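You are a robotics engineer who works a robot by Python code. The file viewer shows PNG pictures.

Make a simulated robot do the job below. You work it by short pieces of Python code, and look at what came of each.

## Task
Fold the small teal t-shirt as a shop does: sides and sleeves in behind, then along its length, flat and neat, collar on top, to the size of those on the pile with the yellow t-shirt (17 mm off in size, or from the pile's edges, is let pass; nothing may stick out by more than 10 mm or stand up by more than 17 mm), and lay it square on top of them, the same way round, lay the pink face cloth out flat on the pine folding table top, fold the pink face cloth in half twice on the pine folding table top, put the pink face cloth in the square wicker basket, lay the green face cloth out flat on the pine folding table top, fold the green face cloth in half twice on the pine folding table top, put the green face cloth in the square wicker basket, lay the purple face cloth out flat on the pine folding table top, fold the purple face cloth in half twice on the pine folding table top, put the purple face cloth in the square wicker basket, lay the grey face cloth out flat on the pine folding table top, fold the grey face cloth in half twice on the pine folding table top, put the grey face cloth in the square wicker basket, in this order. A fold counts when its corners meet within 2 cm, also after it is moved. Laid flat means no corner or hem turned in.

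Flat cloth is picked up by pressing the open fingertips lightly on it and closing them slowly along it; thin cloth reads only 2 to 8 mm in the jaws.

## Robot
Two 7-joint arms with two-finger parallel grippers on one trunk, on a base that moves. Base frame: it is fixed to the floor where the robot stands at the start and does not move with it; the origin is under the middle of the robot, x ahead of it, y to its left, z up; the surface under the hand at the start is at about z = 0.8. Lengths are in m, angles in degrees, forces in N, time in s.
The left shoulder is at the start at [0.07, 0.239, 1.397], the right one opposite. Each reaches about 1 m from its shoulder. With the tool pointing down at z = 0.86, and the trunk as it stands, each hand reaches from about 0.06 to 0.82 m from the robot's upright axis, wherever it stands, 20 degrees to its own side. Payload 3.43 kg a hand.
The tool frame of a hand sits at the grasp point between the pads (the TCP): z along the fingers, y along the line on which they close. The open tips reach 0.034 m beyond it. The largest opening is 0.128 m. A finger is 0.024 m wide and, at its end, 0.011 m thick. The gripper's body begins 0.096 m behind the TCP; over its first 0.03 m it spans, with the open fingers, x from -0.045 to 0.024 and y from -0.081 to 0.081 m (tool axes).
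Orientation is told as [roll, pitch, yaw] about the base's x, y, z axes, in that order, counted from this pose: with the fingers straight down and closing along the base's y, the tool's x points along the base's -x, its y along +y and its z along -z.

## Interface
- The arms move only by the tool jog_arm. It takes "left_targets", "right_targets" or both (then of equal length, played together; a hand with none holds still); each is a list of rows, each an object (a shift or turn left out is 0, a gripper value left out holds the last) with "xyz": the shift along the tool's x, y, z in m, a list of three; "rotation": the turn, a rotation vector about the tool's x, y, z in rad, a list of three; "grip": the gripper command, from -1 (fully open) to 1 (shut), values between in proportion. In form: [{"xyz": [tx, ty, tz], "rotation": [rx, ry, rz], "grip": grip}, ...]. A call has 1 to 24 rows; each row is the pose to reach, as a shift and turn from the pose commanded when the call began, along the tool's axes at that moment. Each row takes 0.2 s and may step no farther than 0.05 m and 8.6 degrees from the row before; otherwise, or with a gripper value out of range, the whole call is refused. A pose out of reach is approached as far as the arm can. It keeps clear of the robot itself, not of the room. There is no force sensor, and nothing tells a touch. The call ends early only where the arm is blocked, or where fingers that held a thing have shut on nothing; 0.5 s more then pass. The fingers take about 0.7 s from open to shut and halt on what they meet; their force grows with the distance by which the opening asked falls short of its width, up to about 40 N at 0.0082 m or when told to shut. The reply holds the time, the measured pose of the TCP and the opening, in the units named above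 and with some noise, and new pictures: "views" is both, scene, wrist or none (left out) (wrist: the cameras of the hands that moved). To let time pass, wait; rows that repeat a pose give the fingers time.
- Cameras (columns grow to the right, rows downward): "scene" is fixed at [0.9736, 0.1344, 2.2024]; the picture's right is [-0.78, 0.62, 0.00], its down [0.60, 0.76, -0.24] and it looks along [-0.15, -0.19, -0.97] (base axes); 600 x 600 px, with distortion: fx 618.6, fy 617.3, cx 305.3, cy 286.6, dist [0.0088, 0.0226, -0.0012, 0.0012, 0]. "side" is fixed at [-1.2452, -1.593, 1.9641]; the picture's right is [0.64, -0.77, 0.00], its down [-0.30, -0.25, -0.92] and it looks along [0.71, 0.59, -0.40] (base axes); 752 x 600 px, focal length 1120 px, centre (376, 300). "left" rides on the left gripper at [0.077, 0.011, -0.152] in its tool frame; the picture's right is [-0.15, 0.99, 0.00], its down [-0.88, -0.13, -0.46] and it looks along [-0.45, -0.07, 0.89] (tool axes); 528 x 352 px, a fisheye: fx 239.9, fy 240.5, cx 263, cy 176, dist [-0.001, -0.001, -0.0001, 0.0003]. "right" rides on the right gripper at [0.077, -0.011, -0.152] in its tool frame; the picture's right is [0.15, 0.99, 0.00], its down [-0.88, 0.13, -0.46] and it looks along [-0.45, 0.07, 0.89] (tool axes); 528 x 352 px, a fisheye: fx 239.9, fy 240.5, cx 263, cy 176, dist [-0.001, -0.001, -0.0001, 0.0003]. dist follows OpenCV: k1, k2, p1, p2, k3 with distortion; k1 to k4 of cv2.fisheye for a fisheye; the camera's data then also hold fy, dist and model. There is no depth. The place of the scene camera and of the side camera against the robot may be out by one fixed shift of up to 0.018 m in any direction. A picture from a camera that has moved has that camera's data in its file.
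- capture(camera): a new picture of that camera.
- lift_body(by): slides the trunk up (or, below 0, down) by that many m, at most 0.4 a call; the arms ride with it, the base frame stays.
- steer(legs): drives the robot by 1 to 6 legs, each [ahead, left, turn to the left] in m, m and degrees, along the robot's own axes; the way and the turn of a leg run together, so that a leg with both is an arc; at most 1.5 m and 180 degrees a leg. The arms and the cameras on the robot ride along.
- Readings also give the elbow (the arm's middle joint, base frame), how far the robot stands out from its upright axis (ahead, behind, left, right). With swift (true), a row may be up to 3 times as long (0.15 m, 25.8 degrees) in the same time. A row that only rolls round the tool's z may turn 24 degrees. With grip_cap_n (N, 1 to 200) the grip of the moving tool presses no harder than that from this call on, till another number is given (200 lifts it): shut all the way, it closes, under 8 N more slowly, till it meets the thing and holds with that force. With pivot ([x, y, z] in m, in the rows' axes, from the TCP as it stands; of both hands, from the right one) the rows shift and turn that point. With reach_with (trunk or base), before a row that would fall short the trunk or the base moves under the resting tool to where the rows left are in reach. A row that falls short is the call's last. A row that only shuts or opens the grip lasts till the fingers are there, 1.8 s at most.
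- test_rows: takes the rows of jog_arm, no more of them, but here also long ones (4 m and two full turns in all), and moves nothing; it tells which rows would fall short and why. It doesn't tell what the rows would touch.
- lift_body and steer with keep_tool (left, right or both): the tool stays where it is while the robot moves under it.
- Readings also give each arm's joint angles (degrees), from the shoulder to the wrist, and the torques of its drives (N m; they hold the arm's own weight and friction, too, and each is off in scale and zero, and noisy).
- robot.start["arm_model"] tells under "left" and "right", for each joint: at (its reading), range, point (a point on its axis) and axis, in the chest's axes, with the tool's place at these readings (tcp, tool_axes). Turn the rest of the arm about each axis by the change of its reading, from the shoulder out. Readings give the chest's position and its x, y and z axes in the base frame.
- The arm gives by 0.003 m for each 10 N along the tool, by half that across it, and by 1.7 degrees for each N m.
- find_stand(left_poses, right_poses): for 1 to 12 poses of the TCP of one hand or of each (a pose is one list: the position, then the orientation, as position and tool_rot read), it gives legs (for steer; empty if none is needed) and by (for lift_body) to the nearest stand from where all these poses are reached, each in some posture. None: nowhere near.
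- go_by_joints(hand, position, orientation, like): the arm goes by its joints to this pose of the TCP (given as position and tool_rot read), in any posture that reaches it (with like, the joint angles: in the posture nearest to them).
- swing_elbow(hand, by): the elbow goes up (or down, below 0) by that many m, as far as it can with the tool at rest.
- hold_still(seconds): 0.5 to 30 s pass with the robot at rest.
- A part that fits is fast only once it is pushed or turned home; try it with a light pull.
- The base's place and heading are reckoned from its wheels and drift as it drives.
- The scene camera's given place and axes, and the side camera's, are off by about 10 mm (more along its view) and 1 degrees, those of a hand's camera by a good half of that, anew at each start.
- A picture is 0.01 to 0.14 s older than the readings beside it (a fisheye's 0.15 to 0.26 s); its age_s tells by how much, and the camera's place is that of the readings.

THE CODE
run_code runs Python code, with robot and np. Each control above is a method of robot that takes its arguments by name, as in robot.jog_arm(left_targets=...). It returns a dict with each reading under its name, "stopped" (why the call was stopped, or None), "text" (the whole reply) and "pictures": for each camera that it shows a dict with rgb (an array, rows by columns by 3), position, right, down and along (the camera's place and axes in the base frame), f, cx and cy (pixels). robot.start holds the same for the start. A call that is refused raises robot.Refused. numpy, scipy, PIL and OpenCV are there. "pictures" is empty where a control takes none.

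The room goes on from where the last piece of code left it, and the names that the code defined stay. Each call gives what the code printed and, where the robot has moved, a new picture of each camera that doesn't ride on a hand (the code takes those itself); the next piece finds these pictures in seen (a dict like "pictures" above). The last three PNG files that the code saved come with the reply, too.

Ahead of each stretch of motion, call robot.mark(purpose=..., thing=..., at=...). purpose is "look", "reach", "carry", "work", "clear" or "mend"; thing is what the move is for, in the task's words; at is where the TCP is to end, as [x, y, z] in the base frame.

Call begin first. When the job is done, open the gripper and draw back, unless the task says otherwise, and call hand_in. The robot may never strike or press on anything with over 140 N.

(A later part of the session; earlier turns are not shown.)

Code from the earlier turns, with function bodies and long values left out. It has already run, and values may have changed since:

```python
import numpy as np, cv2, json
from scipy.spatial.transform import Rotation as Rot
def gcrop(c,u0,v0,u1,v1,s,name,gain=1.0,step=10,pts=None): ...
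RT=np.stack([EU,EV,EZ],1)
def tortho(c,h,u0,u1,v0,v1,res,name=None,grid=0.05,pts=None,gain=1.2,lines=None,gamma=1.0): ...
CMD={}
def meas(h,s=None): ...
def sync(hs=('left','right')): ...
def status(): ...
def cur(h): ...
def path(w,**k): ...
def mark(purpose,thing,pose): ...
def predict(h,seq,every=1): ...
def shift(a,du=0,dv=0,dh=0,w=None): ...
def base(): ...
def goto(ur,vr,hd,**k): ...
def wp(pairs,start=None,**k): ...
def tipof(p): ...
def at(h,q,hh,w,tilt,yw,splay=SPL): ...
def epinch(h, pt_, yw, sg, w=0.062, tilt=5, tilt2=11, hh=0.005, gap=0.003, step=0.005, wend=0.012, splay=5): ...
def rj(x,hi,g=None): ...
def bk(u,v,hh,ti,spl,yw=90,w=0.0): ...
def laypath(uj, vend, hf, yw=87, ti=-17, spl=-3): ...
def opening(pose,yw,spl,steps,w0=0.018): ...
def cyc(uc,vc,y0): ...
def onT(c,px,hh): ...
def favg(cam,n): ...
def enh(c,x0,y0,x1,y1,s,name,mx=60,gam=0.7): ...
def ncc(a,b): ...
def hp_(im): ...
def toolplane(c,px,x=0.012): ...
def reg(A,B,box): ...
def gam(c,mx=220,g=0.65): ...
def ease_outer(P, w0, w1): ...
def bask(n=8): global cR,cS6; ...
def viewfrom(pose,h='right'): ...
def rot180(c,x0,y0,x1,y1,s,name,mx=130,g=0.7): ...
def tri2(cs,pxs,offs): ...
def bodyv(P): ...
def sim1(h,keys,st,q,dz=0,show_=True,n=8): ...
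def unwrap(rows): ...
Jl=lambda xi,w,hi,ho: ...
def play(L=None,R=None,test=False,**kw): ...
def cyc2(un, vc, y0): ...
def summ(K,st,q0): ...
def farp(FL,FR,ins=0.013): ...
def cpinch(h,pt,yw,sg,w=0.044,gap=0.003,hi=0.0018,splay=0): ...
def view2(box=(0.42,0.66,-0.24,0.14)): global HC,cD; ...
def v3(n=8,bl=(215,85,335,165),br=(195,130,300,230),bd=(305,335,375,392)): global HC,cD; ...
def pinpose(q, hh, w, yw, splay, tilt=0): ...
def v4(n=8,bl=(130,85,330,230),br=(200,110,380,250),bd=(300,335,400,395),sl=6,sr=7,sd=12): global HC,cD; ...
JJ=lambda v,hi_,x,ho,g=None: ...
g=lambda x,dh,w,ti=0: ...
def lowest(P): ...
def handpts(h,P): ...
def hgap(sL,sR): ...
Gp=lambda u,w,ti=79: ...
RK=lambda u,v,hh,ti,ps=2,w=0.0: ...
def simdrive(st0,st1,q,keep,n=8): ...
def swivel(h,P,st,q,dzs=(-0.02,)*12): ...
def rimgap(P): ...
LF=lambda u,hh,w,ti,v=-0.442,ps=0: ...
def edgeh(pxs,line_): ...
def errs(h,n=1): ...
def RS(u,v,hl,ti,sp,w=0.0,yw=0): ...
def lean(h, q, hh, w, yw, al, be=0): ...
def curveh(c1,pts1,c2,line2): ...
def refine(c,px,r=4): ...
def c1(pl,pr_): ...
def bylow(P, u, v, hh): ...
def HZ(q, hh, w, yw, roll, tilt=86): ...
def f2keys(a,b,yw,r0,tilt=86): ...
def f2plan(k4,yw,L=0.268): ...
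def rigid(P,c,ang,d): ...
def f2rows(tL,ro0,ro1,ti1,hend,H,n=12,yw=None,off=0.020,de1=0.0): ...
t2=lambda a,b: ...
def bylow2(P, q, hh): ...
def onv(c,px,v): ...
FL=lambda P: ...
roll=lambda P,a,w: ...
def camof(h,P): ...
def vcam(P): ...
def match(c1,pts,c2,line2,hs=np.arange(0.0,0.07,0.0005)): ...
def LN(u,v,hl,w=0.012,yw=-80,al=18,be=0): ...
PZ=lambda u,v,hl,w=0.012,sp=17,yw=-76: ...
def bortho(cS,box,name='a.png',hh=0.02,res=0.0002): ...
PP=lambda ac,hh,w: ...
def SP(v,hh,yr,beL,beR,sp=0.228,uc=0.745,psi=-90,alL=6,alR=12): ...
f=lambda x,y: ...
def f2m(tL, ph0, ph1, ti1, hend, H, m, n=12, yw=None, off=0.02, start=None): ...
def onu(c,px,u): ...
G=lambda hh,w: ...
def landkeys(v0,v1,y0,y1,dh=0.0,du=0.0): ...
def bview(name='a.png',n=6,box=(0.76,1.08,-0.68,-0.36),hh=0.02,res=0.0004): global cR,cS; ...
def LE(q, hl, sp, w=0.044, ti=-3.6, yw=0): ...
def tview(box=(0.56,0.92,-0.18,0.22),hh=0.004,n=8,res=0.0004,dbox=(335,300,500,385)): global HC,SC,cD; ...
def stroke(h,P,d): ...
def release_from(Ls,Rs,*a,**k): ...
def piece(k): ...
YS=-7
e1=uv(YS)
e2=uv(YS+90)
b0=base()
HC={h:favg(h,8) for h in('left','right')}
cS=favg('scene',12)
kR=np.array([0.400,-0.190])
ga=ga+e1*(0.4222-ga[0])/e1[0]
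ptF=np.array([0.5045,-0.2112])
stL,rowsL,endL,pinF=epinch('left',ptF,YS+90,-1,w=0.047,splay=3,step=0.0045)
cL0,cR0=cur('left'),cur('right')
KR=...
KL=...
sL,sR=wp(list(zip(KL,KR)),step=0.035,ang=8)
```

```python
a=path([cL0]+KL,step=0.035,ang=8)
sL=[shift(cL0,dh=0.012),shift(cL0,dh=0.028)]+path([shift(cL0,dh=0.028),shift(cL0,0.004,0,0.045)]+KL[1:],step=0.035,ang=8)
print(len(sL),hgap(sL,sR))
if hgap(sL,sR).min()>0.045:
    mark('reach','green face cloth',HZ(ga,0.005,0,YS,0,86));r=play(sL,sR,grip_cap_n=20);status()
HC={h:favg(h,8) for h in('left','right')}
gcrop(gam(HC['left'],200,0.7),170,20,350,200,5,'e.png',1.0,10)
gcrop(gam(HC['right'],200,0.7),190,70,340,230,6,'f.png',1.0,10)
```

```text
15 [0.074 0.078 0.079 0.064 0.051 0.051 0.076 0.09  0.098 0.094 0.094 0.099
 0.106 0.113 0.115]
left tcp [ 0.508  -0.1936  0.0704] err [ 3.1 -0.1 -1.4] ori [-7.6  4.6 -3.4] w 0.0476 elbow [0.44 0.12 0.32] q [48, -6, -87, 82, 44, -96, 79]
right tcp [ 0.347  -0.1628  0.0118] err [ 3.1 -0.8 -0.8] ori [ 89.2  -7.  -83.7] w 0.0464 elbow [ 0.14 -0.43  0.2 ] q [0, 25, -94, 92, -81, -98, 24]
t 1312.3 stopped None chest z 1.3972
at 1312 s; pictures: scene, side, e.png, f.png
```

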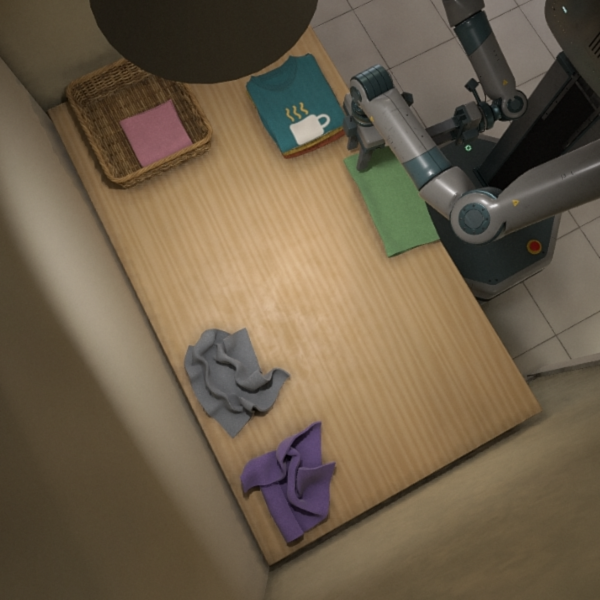

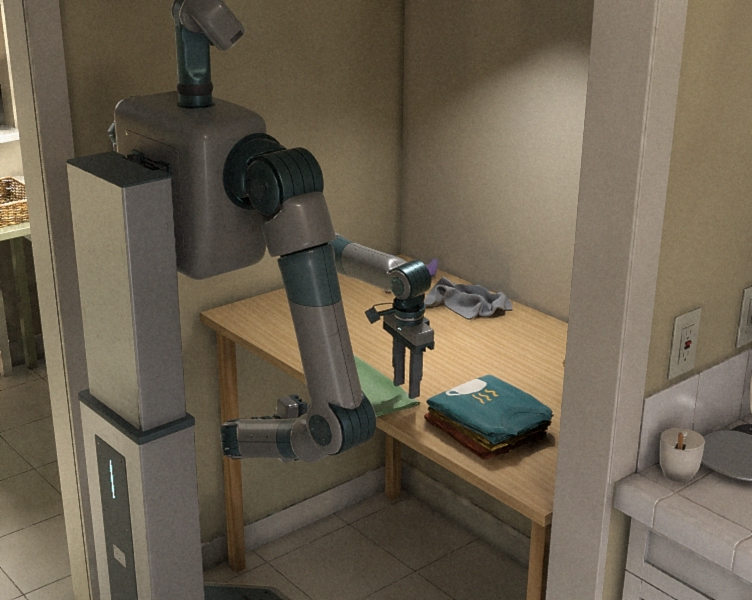

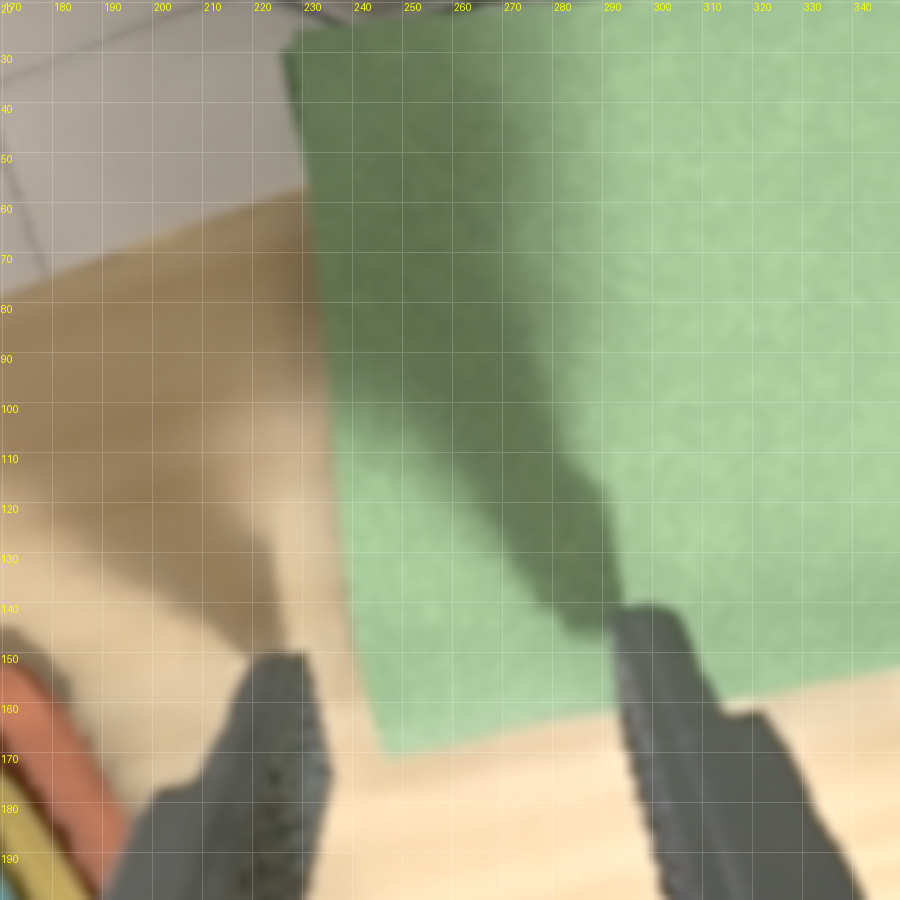

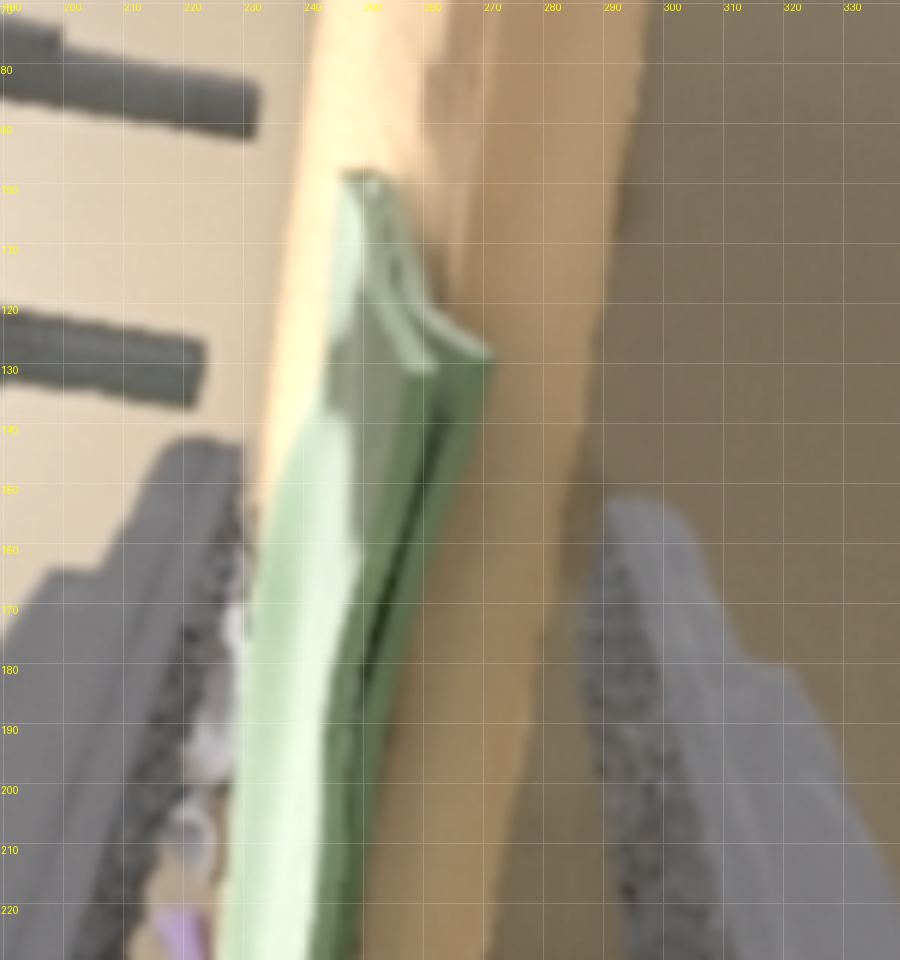

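```python
print('bottom',t2((226,29.5),(271.5,128.5)),'top',t2((228.5,25.5),(260.5,131)))
print('edge pts',[onT(HC['left'],p,h_).round(4) for p,h_ in[((231.5,60),0.005),((236,100),0.006),((240,140),0.008),((246.5,171),0.012),((285,162),0.012)]],'table',onT(HC['left'],(220,60),0.0013).round(4))
```

```text
bottom (array([ 0.402 , -0.191 , -0.0042]), [0.0014, 0.0014]) top (array([ 0.4004, -0.1878,  0.0052]), [0.0015, 0.0015])
edge pts [array([ 0.4295, -0.1927,  0.005 ]), array([ 0.4641, -0.1995,  0.006 ]), array([ 0.5   , -0.2074,  0.008 ]), array([ 0.5304, -0.2108,  0.012 ]), array([ 0.5327, -0.1733,  0.012 ])] table [ 0.4265 -0.2021  0.0013]
at 1312 s; pictures: none, as the robot has not moved
```

```python
def resync(hs=('left','right'),n=8):
    rs=[robot.capture(camera='side') for _ in range(n)]
    if 'left_position' not in rs[0]: print('no readings in capture');sync(hs);return
    for h in hs:
        M=[meas(h,r_) for r_ in rs];p=np.mean([m[0] for m in M],0);R=Rot.from_matrix([m[1] for m in M]).mean().as_matrix()
        print(h,'shift',((p-CMD[h][0])@RT*1000).round(1));CMD[h]=(p,R)
resync()
ga=np.array([0.4222,-0.1705])
G=lambda hh,w,ti=85:HZ(ga,hh,w,YS,0,ti)
sR=path([cur('right'),G(0.0075,0.046)],step=0.016)+[G(0.007,0.035),G(0.006,0.025),G(0.0055,0.015),G(0.005,0.0),G(0.005,0.0)]
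ptF=np.array([0.5045,-0.2090]);stL,rowsL,endL,pinF=epinch('left',ptF,YS+90,-1,w=0.047,splay=3,step=0.0045)
sL=path([cur('left'),shift(stL,dh=0.022)],step=0.012)
sL=sL+[sL[-1]]*(len(sR)-len(sL)-2)+[shift(stL,dh=0.008),shift(stL,dh=0.001)]
print(len(sL),len(sR),hgap(sL,sR).min(),pinF,len(rowsL),[lowest(p).round(4) for p in sR[3:5]])
mark('reach','green face cloth',sR[-1]);r=play(sL,sR,grip_cap_n=20);status()
HC={h:favg(h,8) for h in('left','right')}
gcrop(gam(HC['left'],200,0.7),170,10,350,200,5,'e.png',1.0,10)
gcrop(gam(HC['right'],200,0.7),190,70,340,230,6,'f.png',1.0,10)
```

```text
no readings in capture
9 9 0.07 [ 0.50986225 -0.16532797] 6 [array([ 0.4207, -0.1582, -0.0264]), array([ 0.4212, -0.1583, -0.0214])]
left tcp [ 0.5044 -0.1907  0.0396] err [-0.4  0.6  1.8] ori [-7.1  4.7 -3.3] w 0.0478 elbow [0.43 0.12 0.31] q [46, -6, -88, 79, 42, -93, 78]
right tcp [ 0.3887 -0.1667  0.0078] err [ 0.1 -0.3 -0.2] ori [ 89.2  -7.  -85.2] w 0.0055 elbow [ 0.16 -0.43  0.2 ] q [4, 25, -92, 90, -79, -96, 26]
t 1315.5 stopped None chest z 1.3971
at 1315 s; pictures: scene, side, e.png, f.png
```

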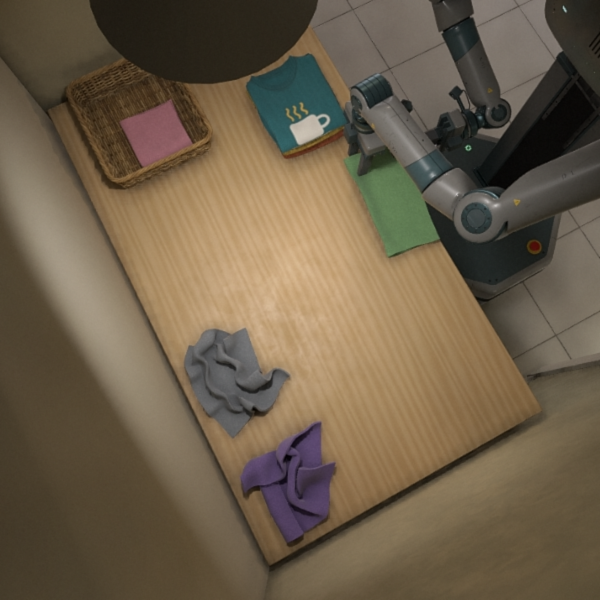

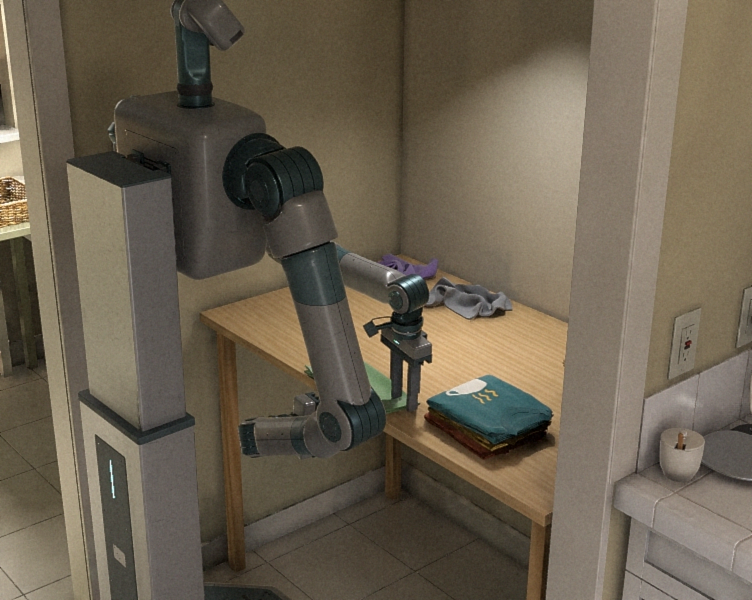

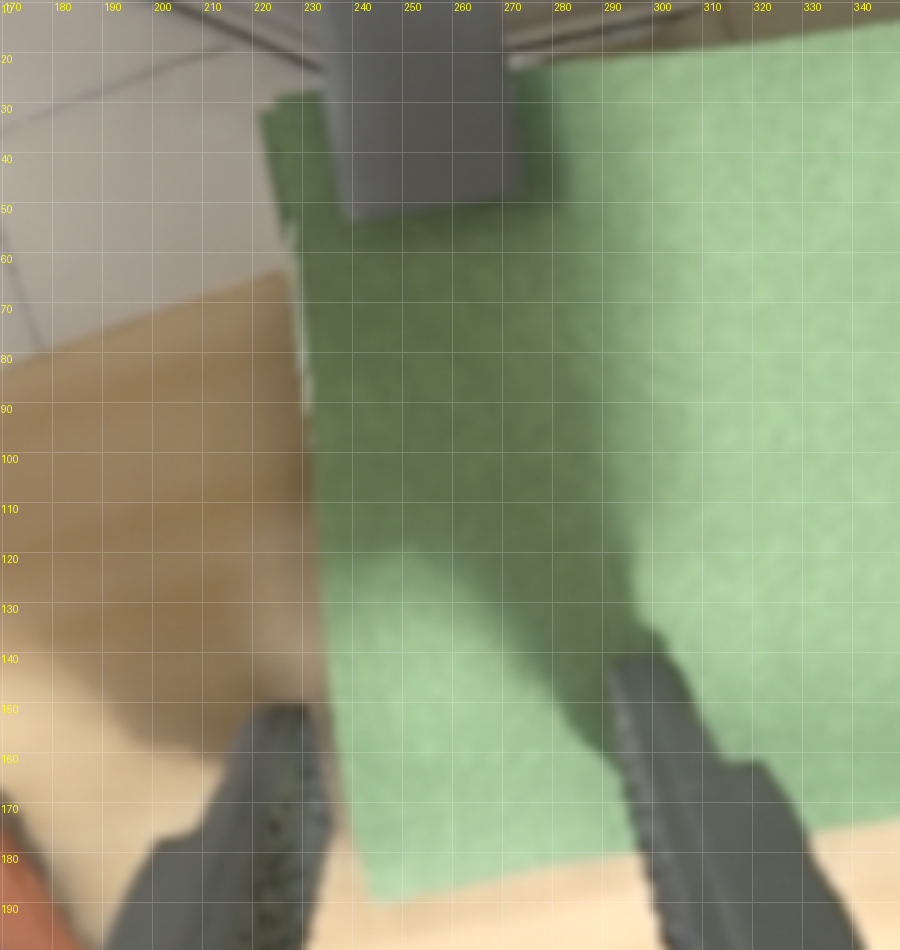

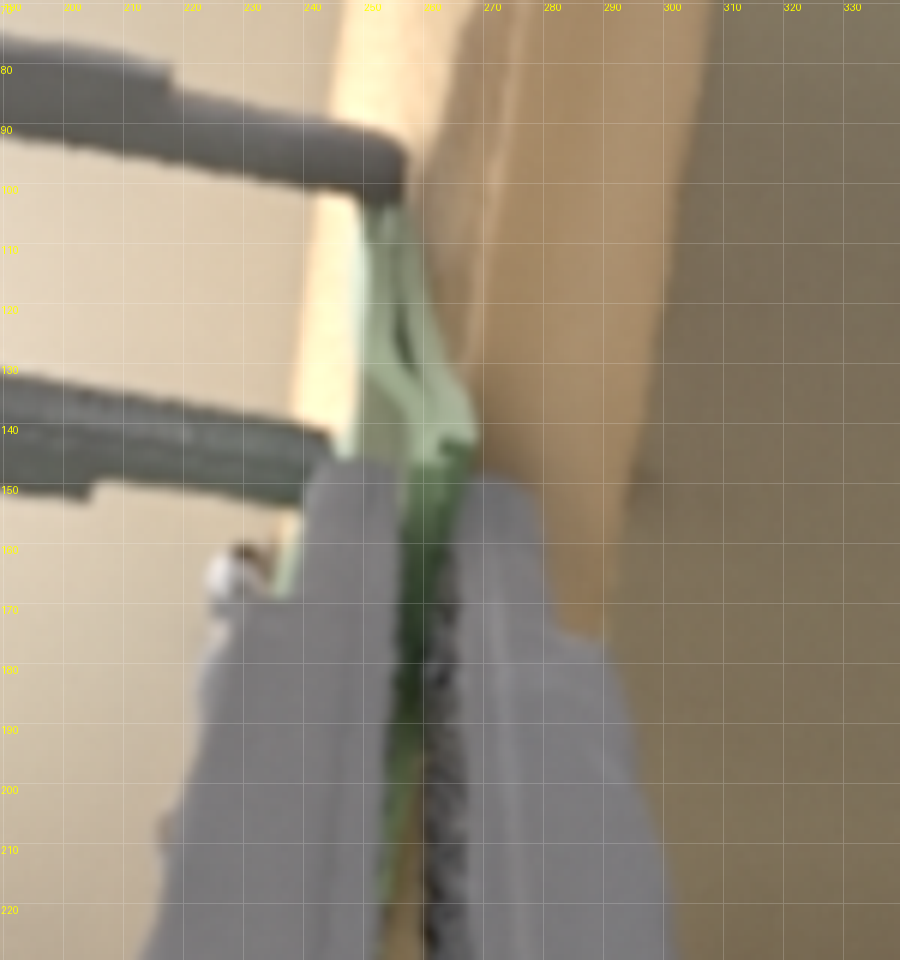

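```python
sL=[stL]+rowsL+endL+[endL[-1]]
n=len(sL);sR=[]
for i in range(n):
    ph=8.2*(i+1);x=ga+e2*0.023-e2*0.023*np.cos(np.radians(ph));sR.append(HZ(x,0.005+0.023*np.sin(np.radians(ph)),0,YS,ph,85-ph/82))
print(n,ph,hgap(sL,sR).min())
mark('work','green face cloth',at('left',(0.53,0.015),0.02,0,-24,83,3))
r=play(sL,sR,grip_cap_n=20);status()
HC={h:favg(h,8) for h in('left','right')}
gcrop(gam(HC['left'],210,0.75),150,10,350,220,4,'e.png',1.0,10)
gcrop(gam(HC['right'],215,0.7),170,50,370,230,5,'f.png',1.0,10)
cS=favg('scene',10);tortho(gam(cS,215,1.0),0.006,0.40,0.60,-0.14,0.12,0.00025,'a.png',gain=1.0,grid=0.01)
```

```text
10 82.0 0.071
left tcp [ 0.5049 -0.1786  0.0397] err [-1.7 -1.2  2.5] ori [-7.4 10.7 -4.1] w 0.0116 elbow [0.43 0.11 0.31] q [47, -8, -90, 77, 42, -97, 78]
right tcp [ 0.392  -0.1471  0.0314] err [ 0.9 -0.4  0.1] ori [171.3  -7.  -83.7] w 0.0055 elbow [ 0.17 -0.43  0.2 ] q [5, 24, -94, 96, -77, -98, -62]
t 1318.7 stopped None chest z 1.3966
at 1319 s; pictures: scene, side, e.png, f.png, a.png
```

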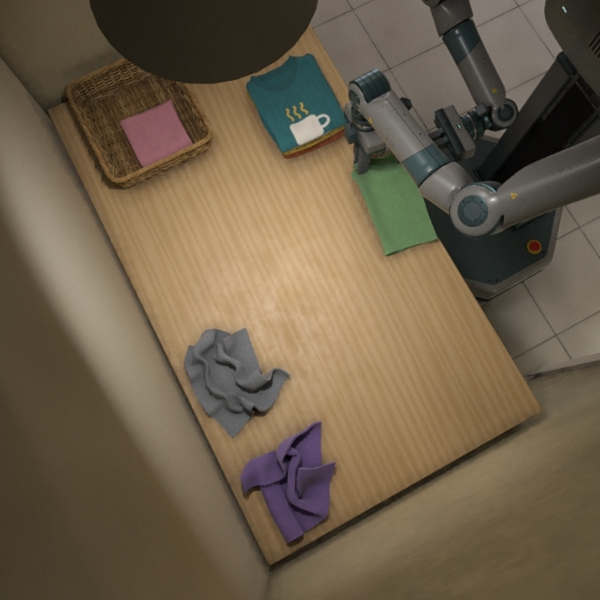

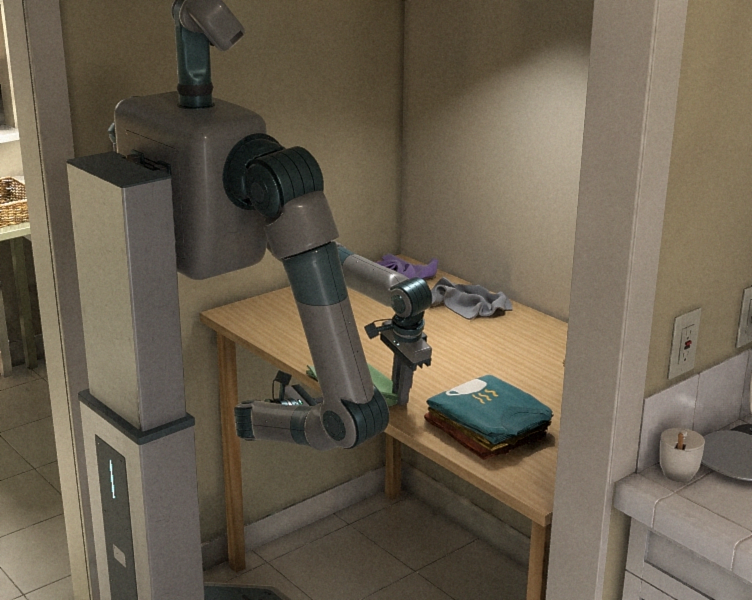

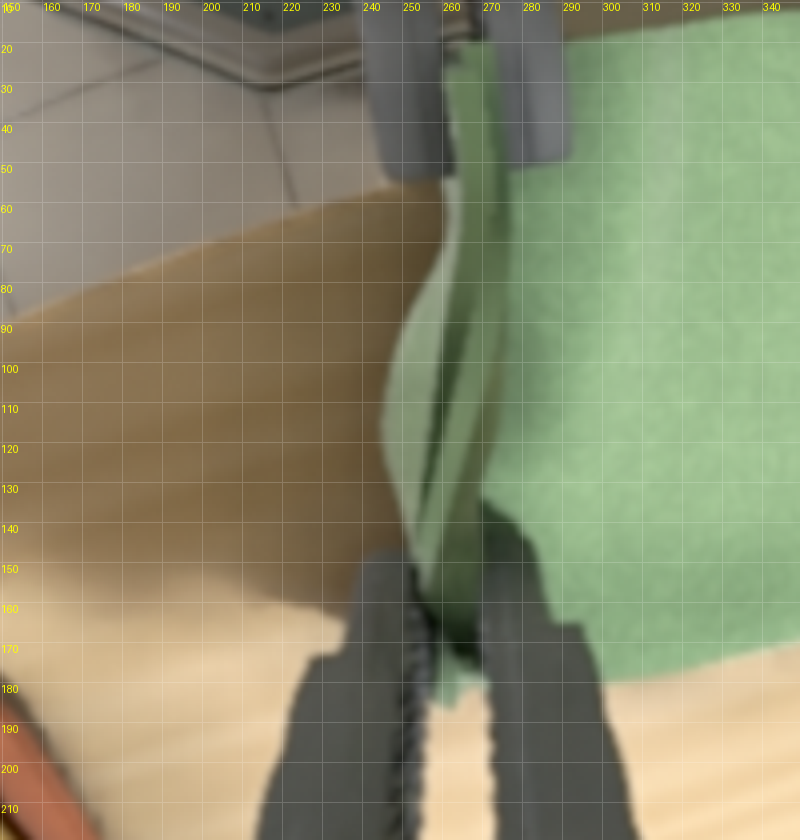

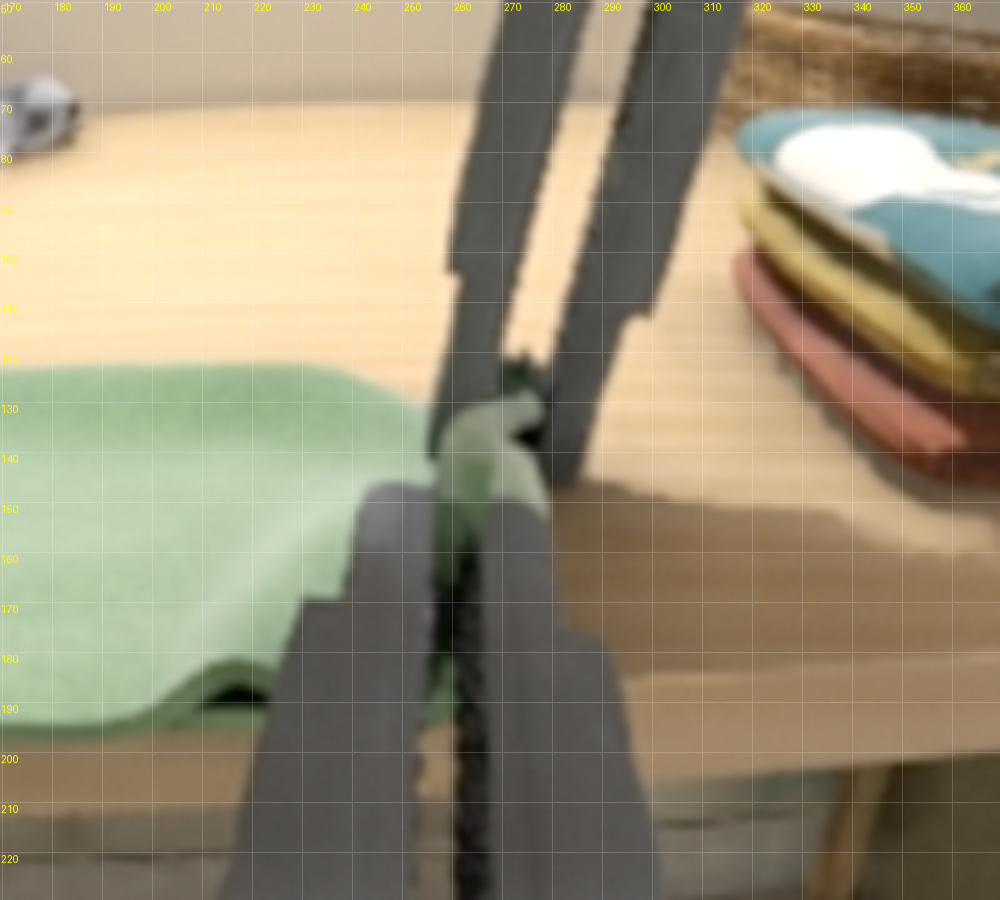

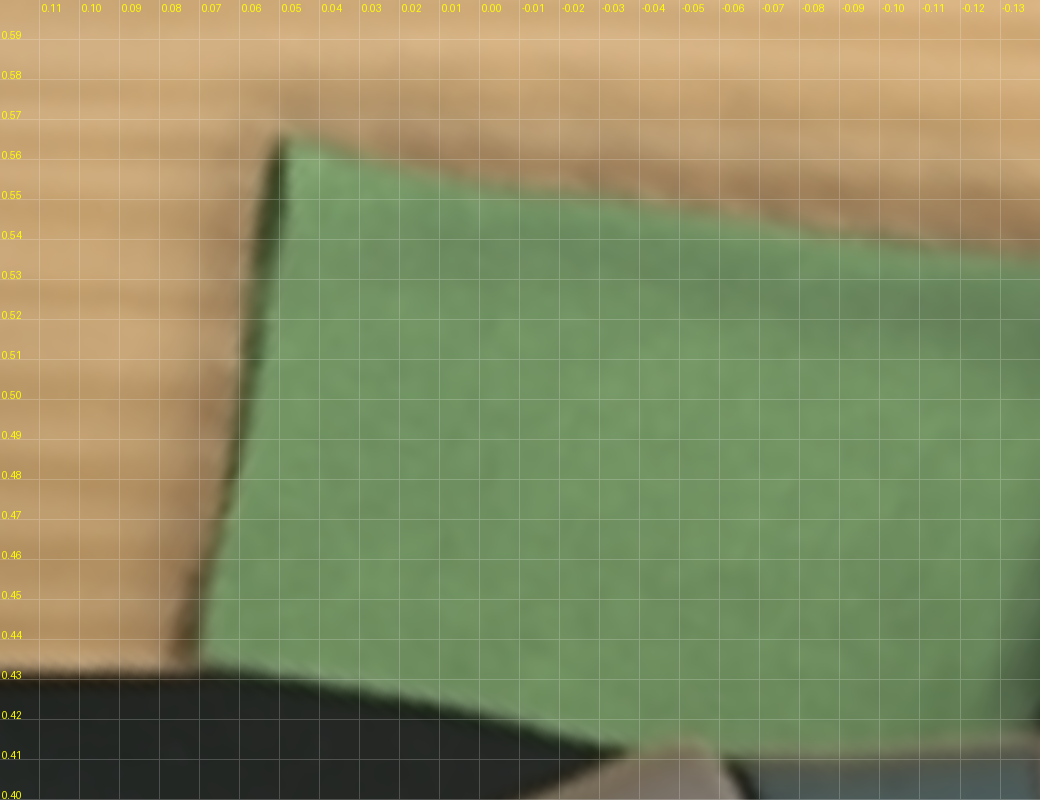

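```python
tL=np.array([0.530,0.0175])
sL,sR=f2m(tL,82,140,-24,0.028,0.056,1)
print(tipof(sR[-1]).round(4),hgap(sL,sR).min());EL=predict('left',sL);ER=predict('right',sR)
r=play(sL,sR,grip_cap_n=30);status()
HC={h:favg(h,8) for h in('left','right')};cD=favg('side',8)
gcrop(gam(HC['left'],200,0.7),170,0,390,210,5,'e.png',1.0,10)
gcrop(gam(HC['right'],215,0.7),160,70,340,250,6,'f.png',1.0,10)
cS=favg('scene',10);tortho(gam(cS,215,1.0),0.010,0.40,0.60,-0.14,0.12,0.00025,'a.png',gain=1.0,grid=0.01)
```

```text
[0.4459 0.0413 0.0429] 0.07
left elbow v range 0.14 0.42 h min 0.31 end [0.36 0.42 0.32] q [39, 35, -73, 105, 59, -65, 55] res 0.0
right elbow v range -0.42 -0.25 h min 0.18 end [ 0.21 -0.25  0.18] q [10, 0, -97, 78, -70, -101, -126] res 0.0
left tcp [0.5281 0.0339 0.0594] err [-1.8  2.5  0.4] ori [ -6.  -24.1  -0.4] w 0.0067 elbow [0.36 0.42 0.32] q [40, 35, -74, 106, 58, -64, 57]
right tcp [0.4123 0.0457 0.0463] err [-0.1  0.3 -0.1] ori [-130.9   -7.2  -84.1] w 0.0049 elbow [ 0.17 -0.25  0.17] q [5, 0, -90, 78, -78, -96, -127]
t 1321.9 stopped None chest z 1.397
at 1322 s; pictures: scene, side, e.png, f.png, a.png
```

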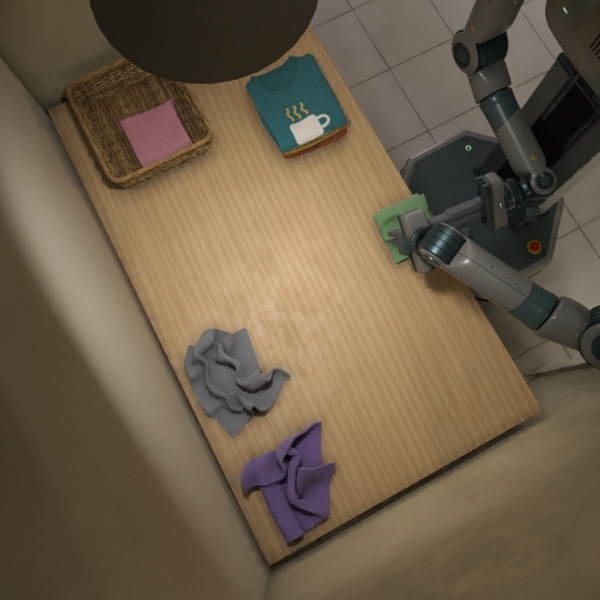

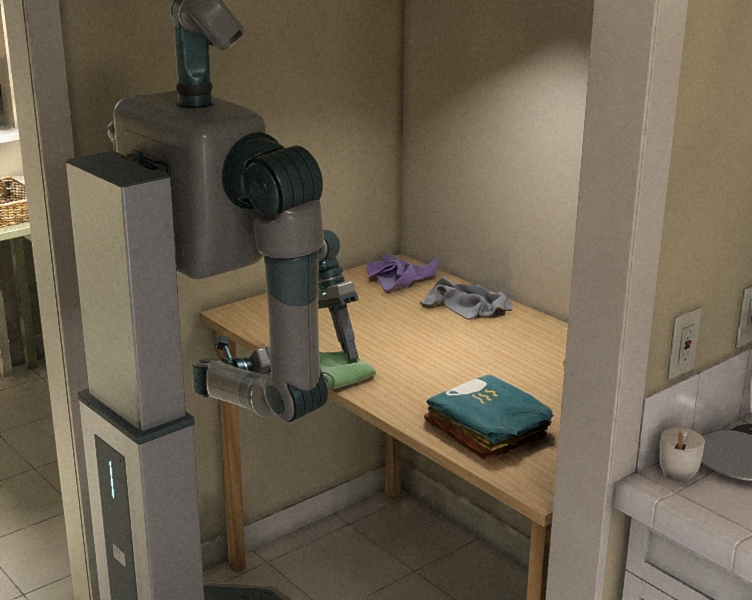

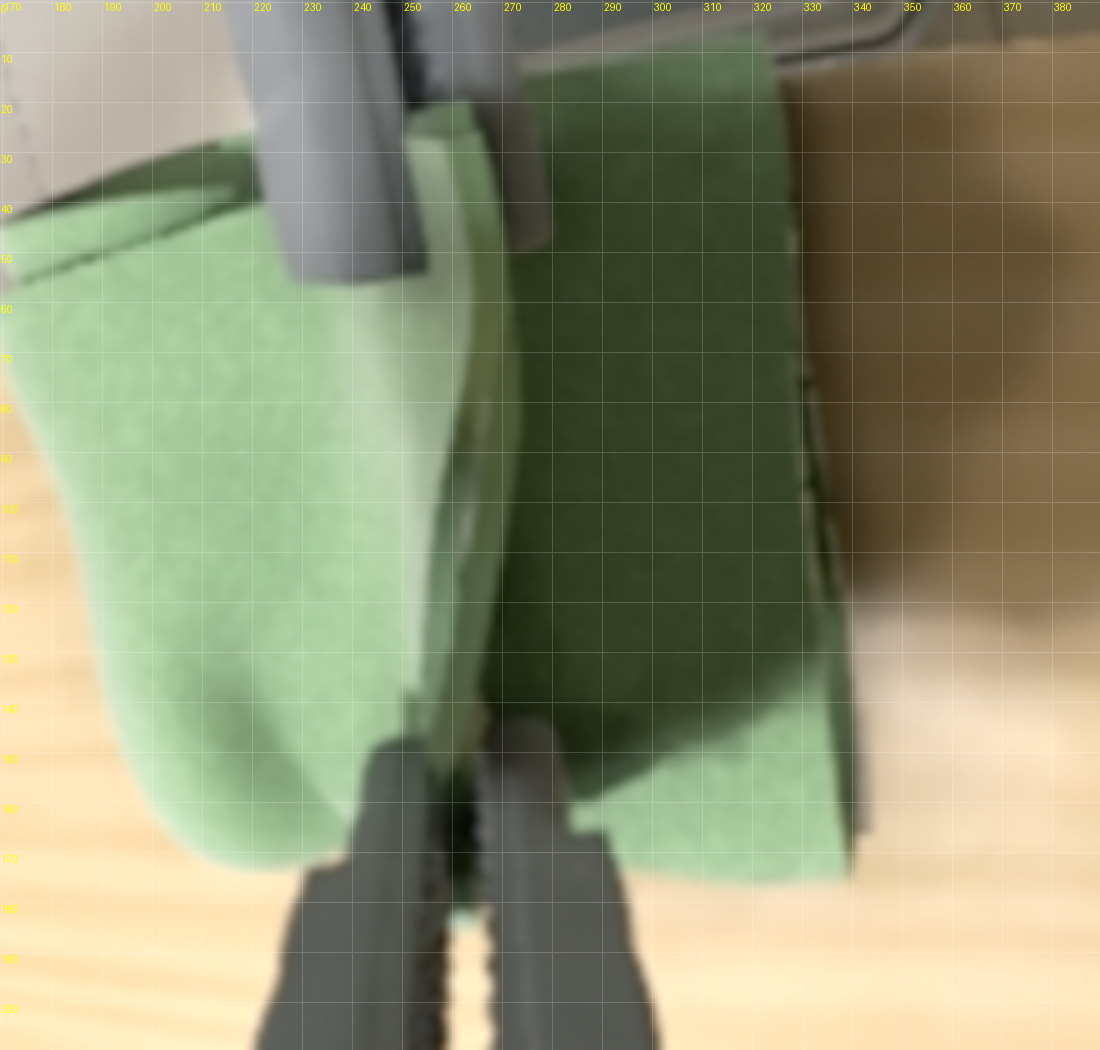

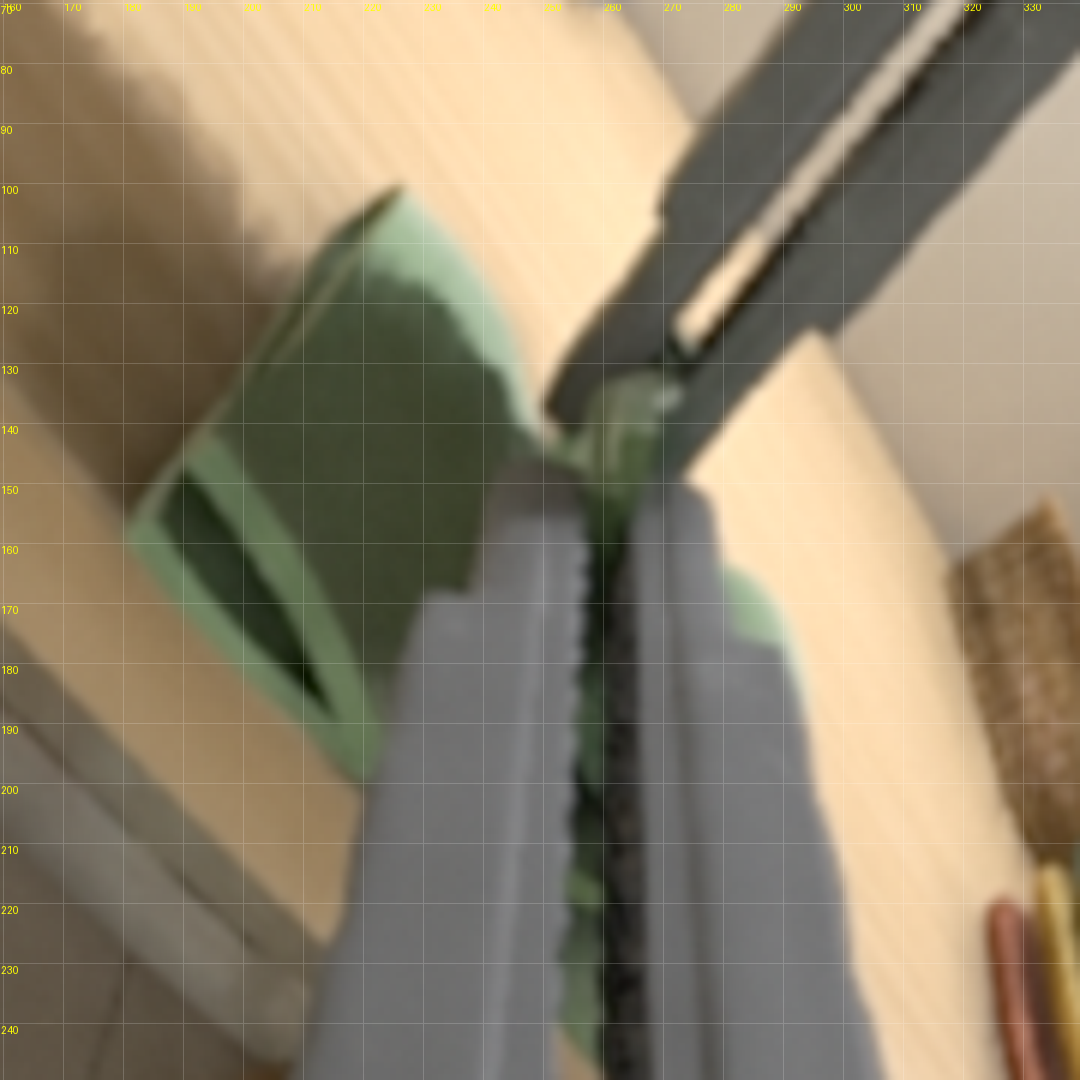

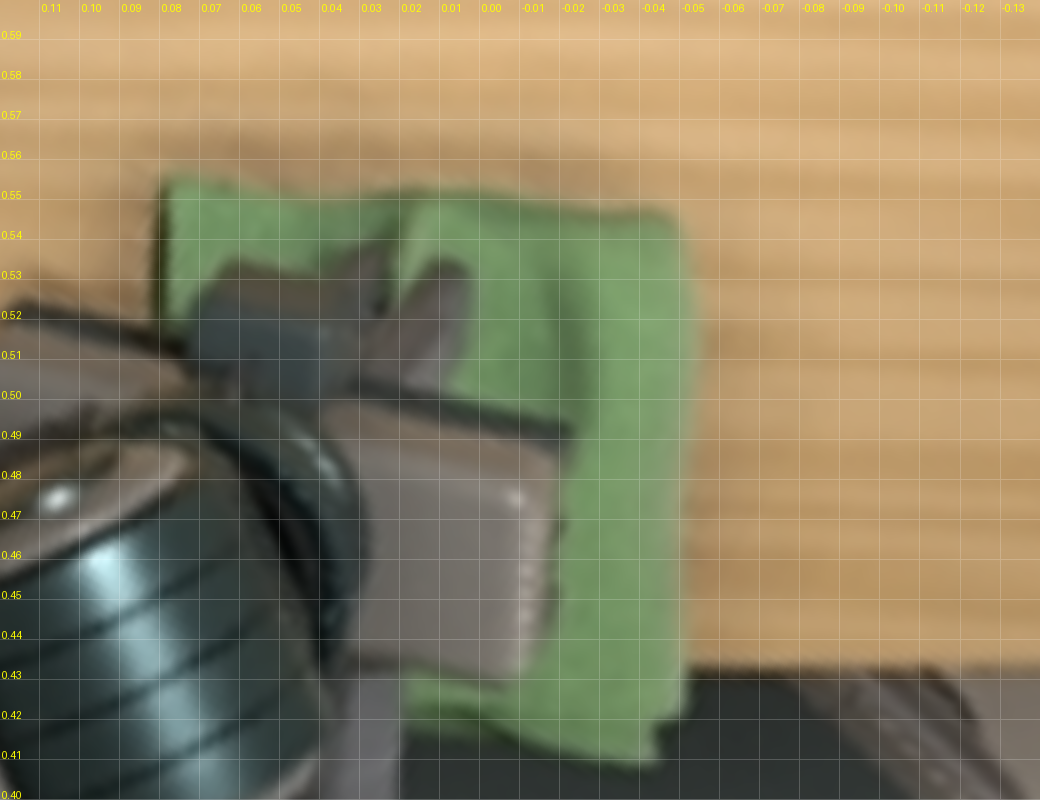

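```python
print('k2',t2((323,6),(192,141)),'k1',t2((324,12),(180.5,158)),'crease L',t2((340,175.5),(226.5,100.5)))
print('k2 left',[onT(HC['left'],(323,6),h_).round(4) for h_ in(0.008,0.014)],'table',onT(HC['left'],(340,12),0.0013).round(4))
print('held k3/k4',t2((263.5,20),(256,150)),tipof(cur('left')),tipof(cur('right')))
```

```text
k2 (array([0.4254, 0.0882, 0.0211]), [0.0007, 0.0007]) k1 (array([0.4268, 0.0838, 0.0036]), [0.0024, 0.0024]) crease L (array([0.5532, 0.0761, 0.0163]), [0.0024, 0.0024])
k2 left [array([0.4234, 0.0872, 0.008 ]), array([0.4244, 0.088 , 0.014 ])] table [0.4291 0.0972 0.0013]
held k3/k4 (array([0.4298, 0.0577, 0.0525]), [0.0012, 0.0012]) [0.53   0.0175 0.028 ] [0.44589626 0.04130975 0.0428629 ]
at 1322 s; pictures: none, as the robot has not moved
```

```python
Lc,Rc=cur('left'),cur('right')
ts=np.linspace(0,1,9)[1:];f=lambda t:t**1.4;b=lambda t:0.016*np.sin(np.pi*t**0.8)
sL=[shift(Lc,-0.004*f(t),0.018*f(t),b(t)) for t in ts];sR=[shift(Rc,-0.003*f(t),0.017*f(t),b(t)) for t in ts]
mark('work','green face cloth',sL[-1]);r=play(sL,sR,grip_cap_n=30);status()
HC={h:favg(h,8) for h in('left','right')}
gcrop(gam(HC['left'],200,0.7),170,0,390,210,5,'e.png',1.0,10)
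gcrop(gam(HC['right'],215,0.7),160,70,340,250,6,'f.png',1.0,10)
cS=favg('scene',10);tortho(gam(cS,215,1.0),0.010,0.40,0.60,-0.14,0.12,0.00025,'a.png',gain=1.0,grid=0.01)
```

```text
left tcp [0.5237 0.052  0.0593] err [-2.2  2.5  0.3] ori [ -6.  -24.1  -0.4] w 0.0067 elbow [0.36 0.44 0.32] q [39, 37, -74, 107, 58, -64, 56]
right tcp [0.4089 0.064  0.046 ] err [-0.4  1.6 -0.4] ori [-131.1   -7.   -84.1] w 0.0049 elbow [ 0.17 -0.23  0.17] q [6, -2, -91, 76, -77, -96, -126]
t 1324.0 stopped None chest z 1.3967
at 1324 s; pictures: scene, side, e.png, f.png, a.png
```

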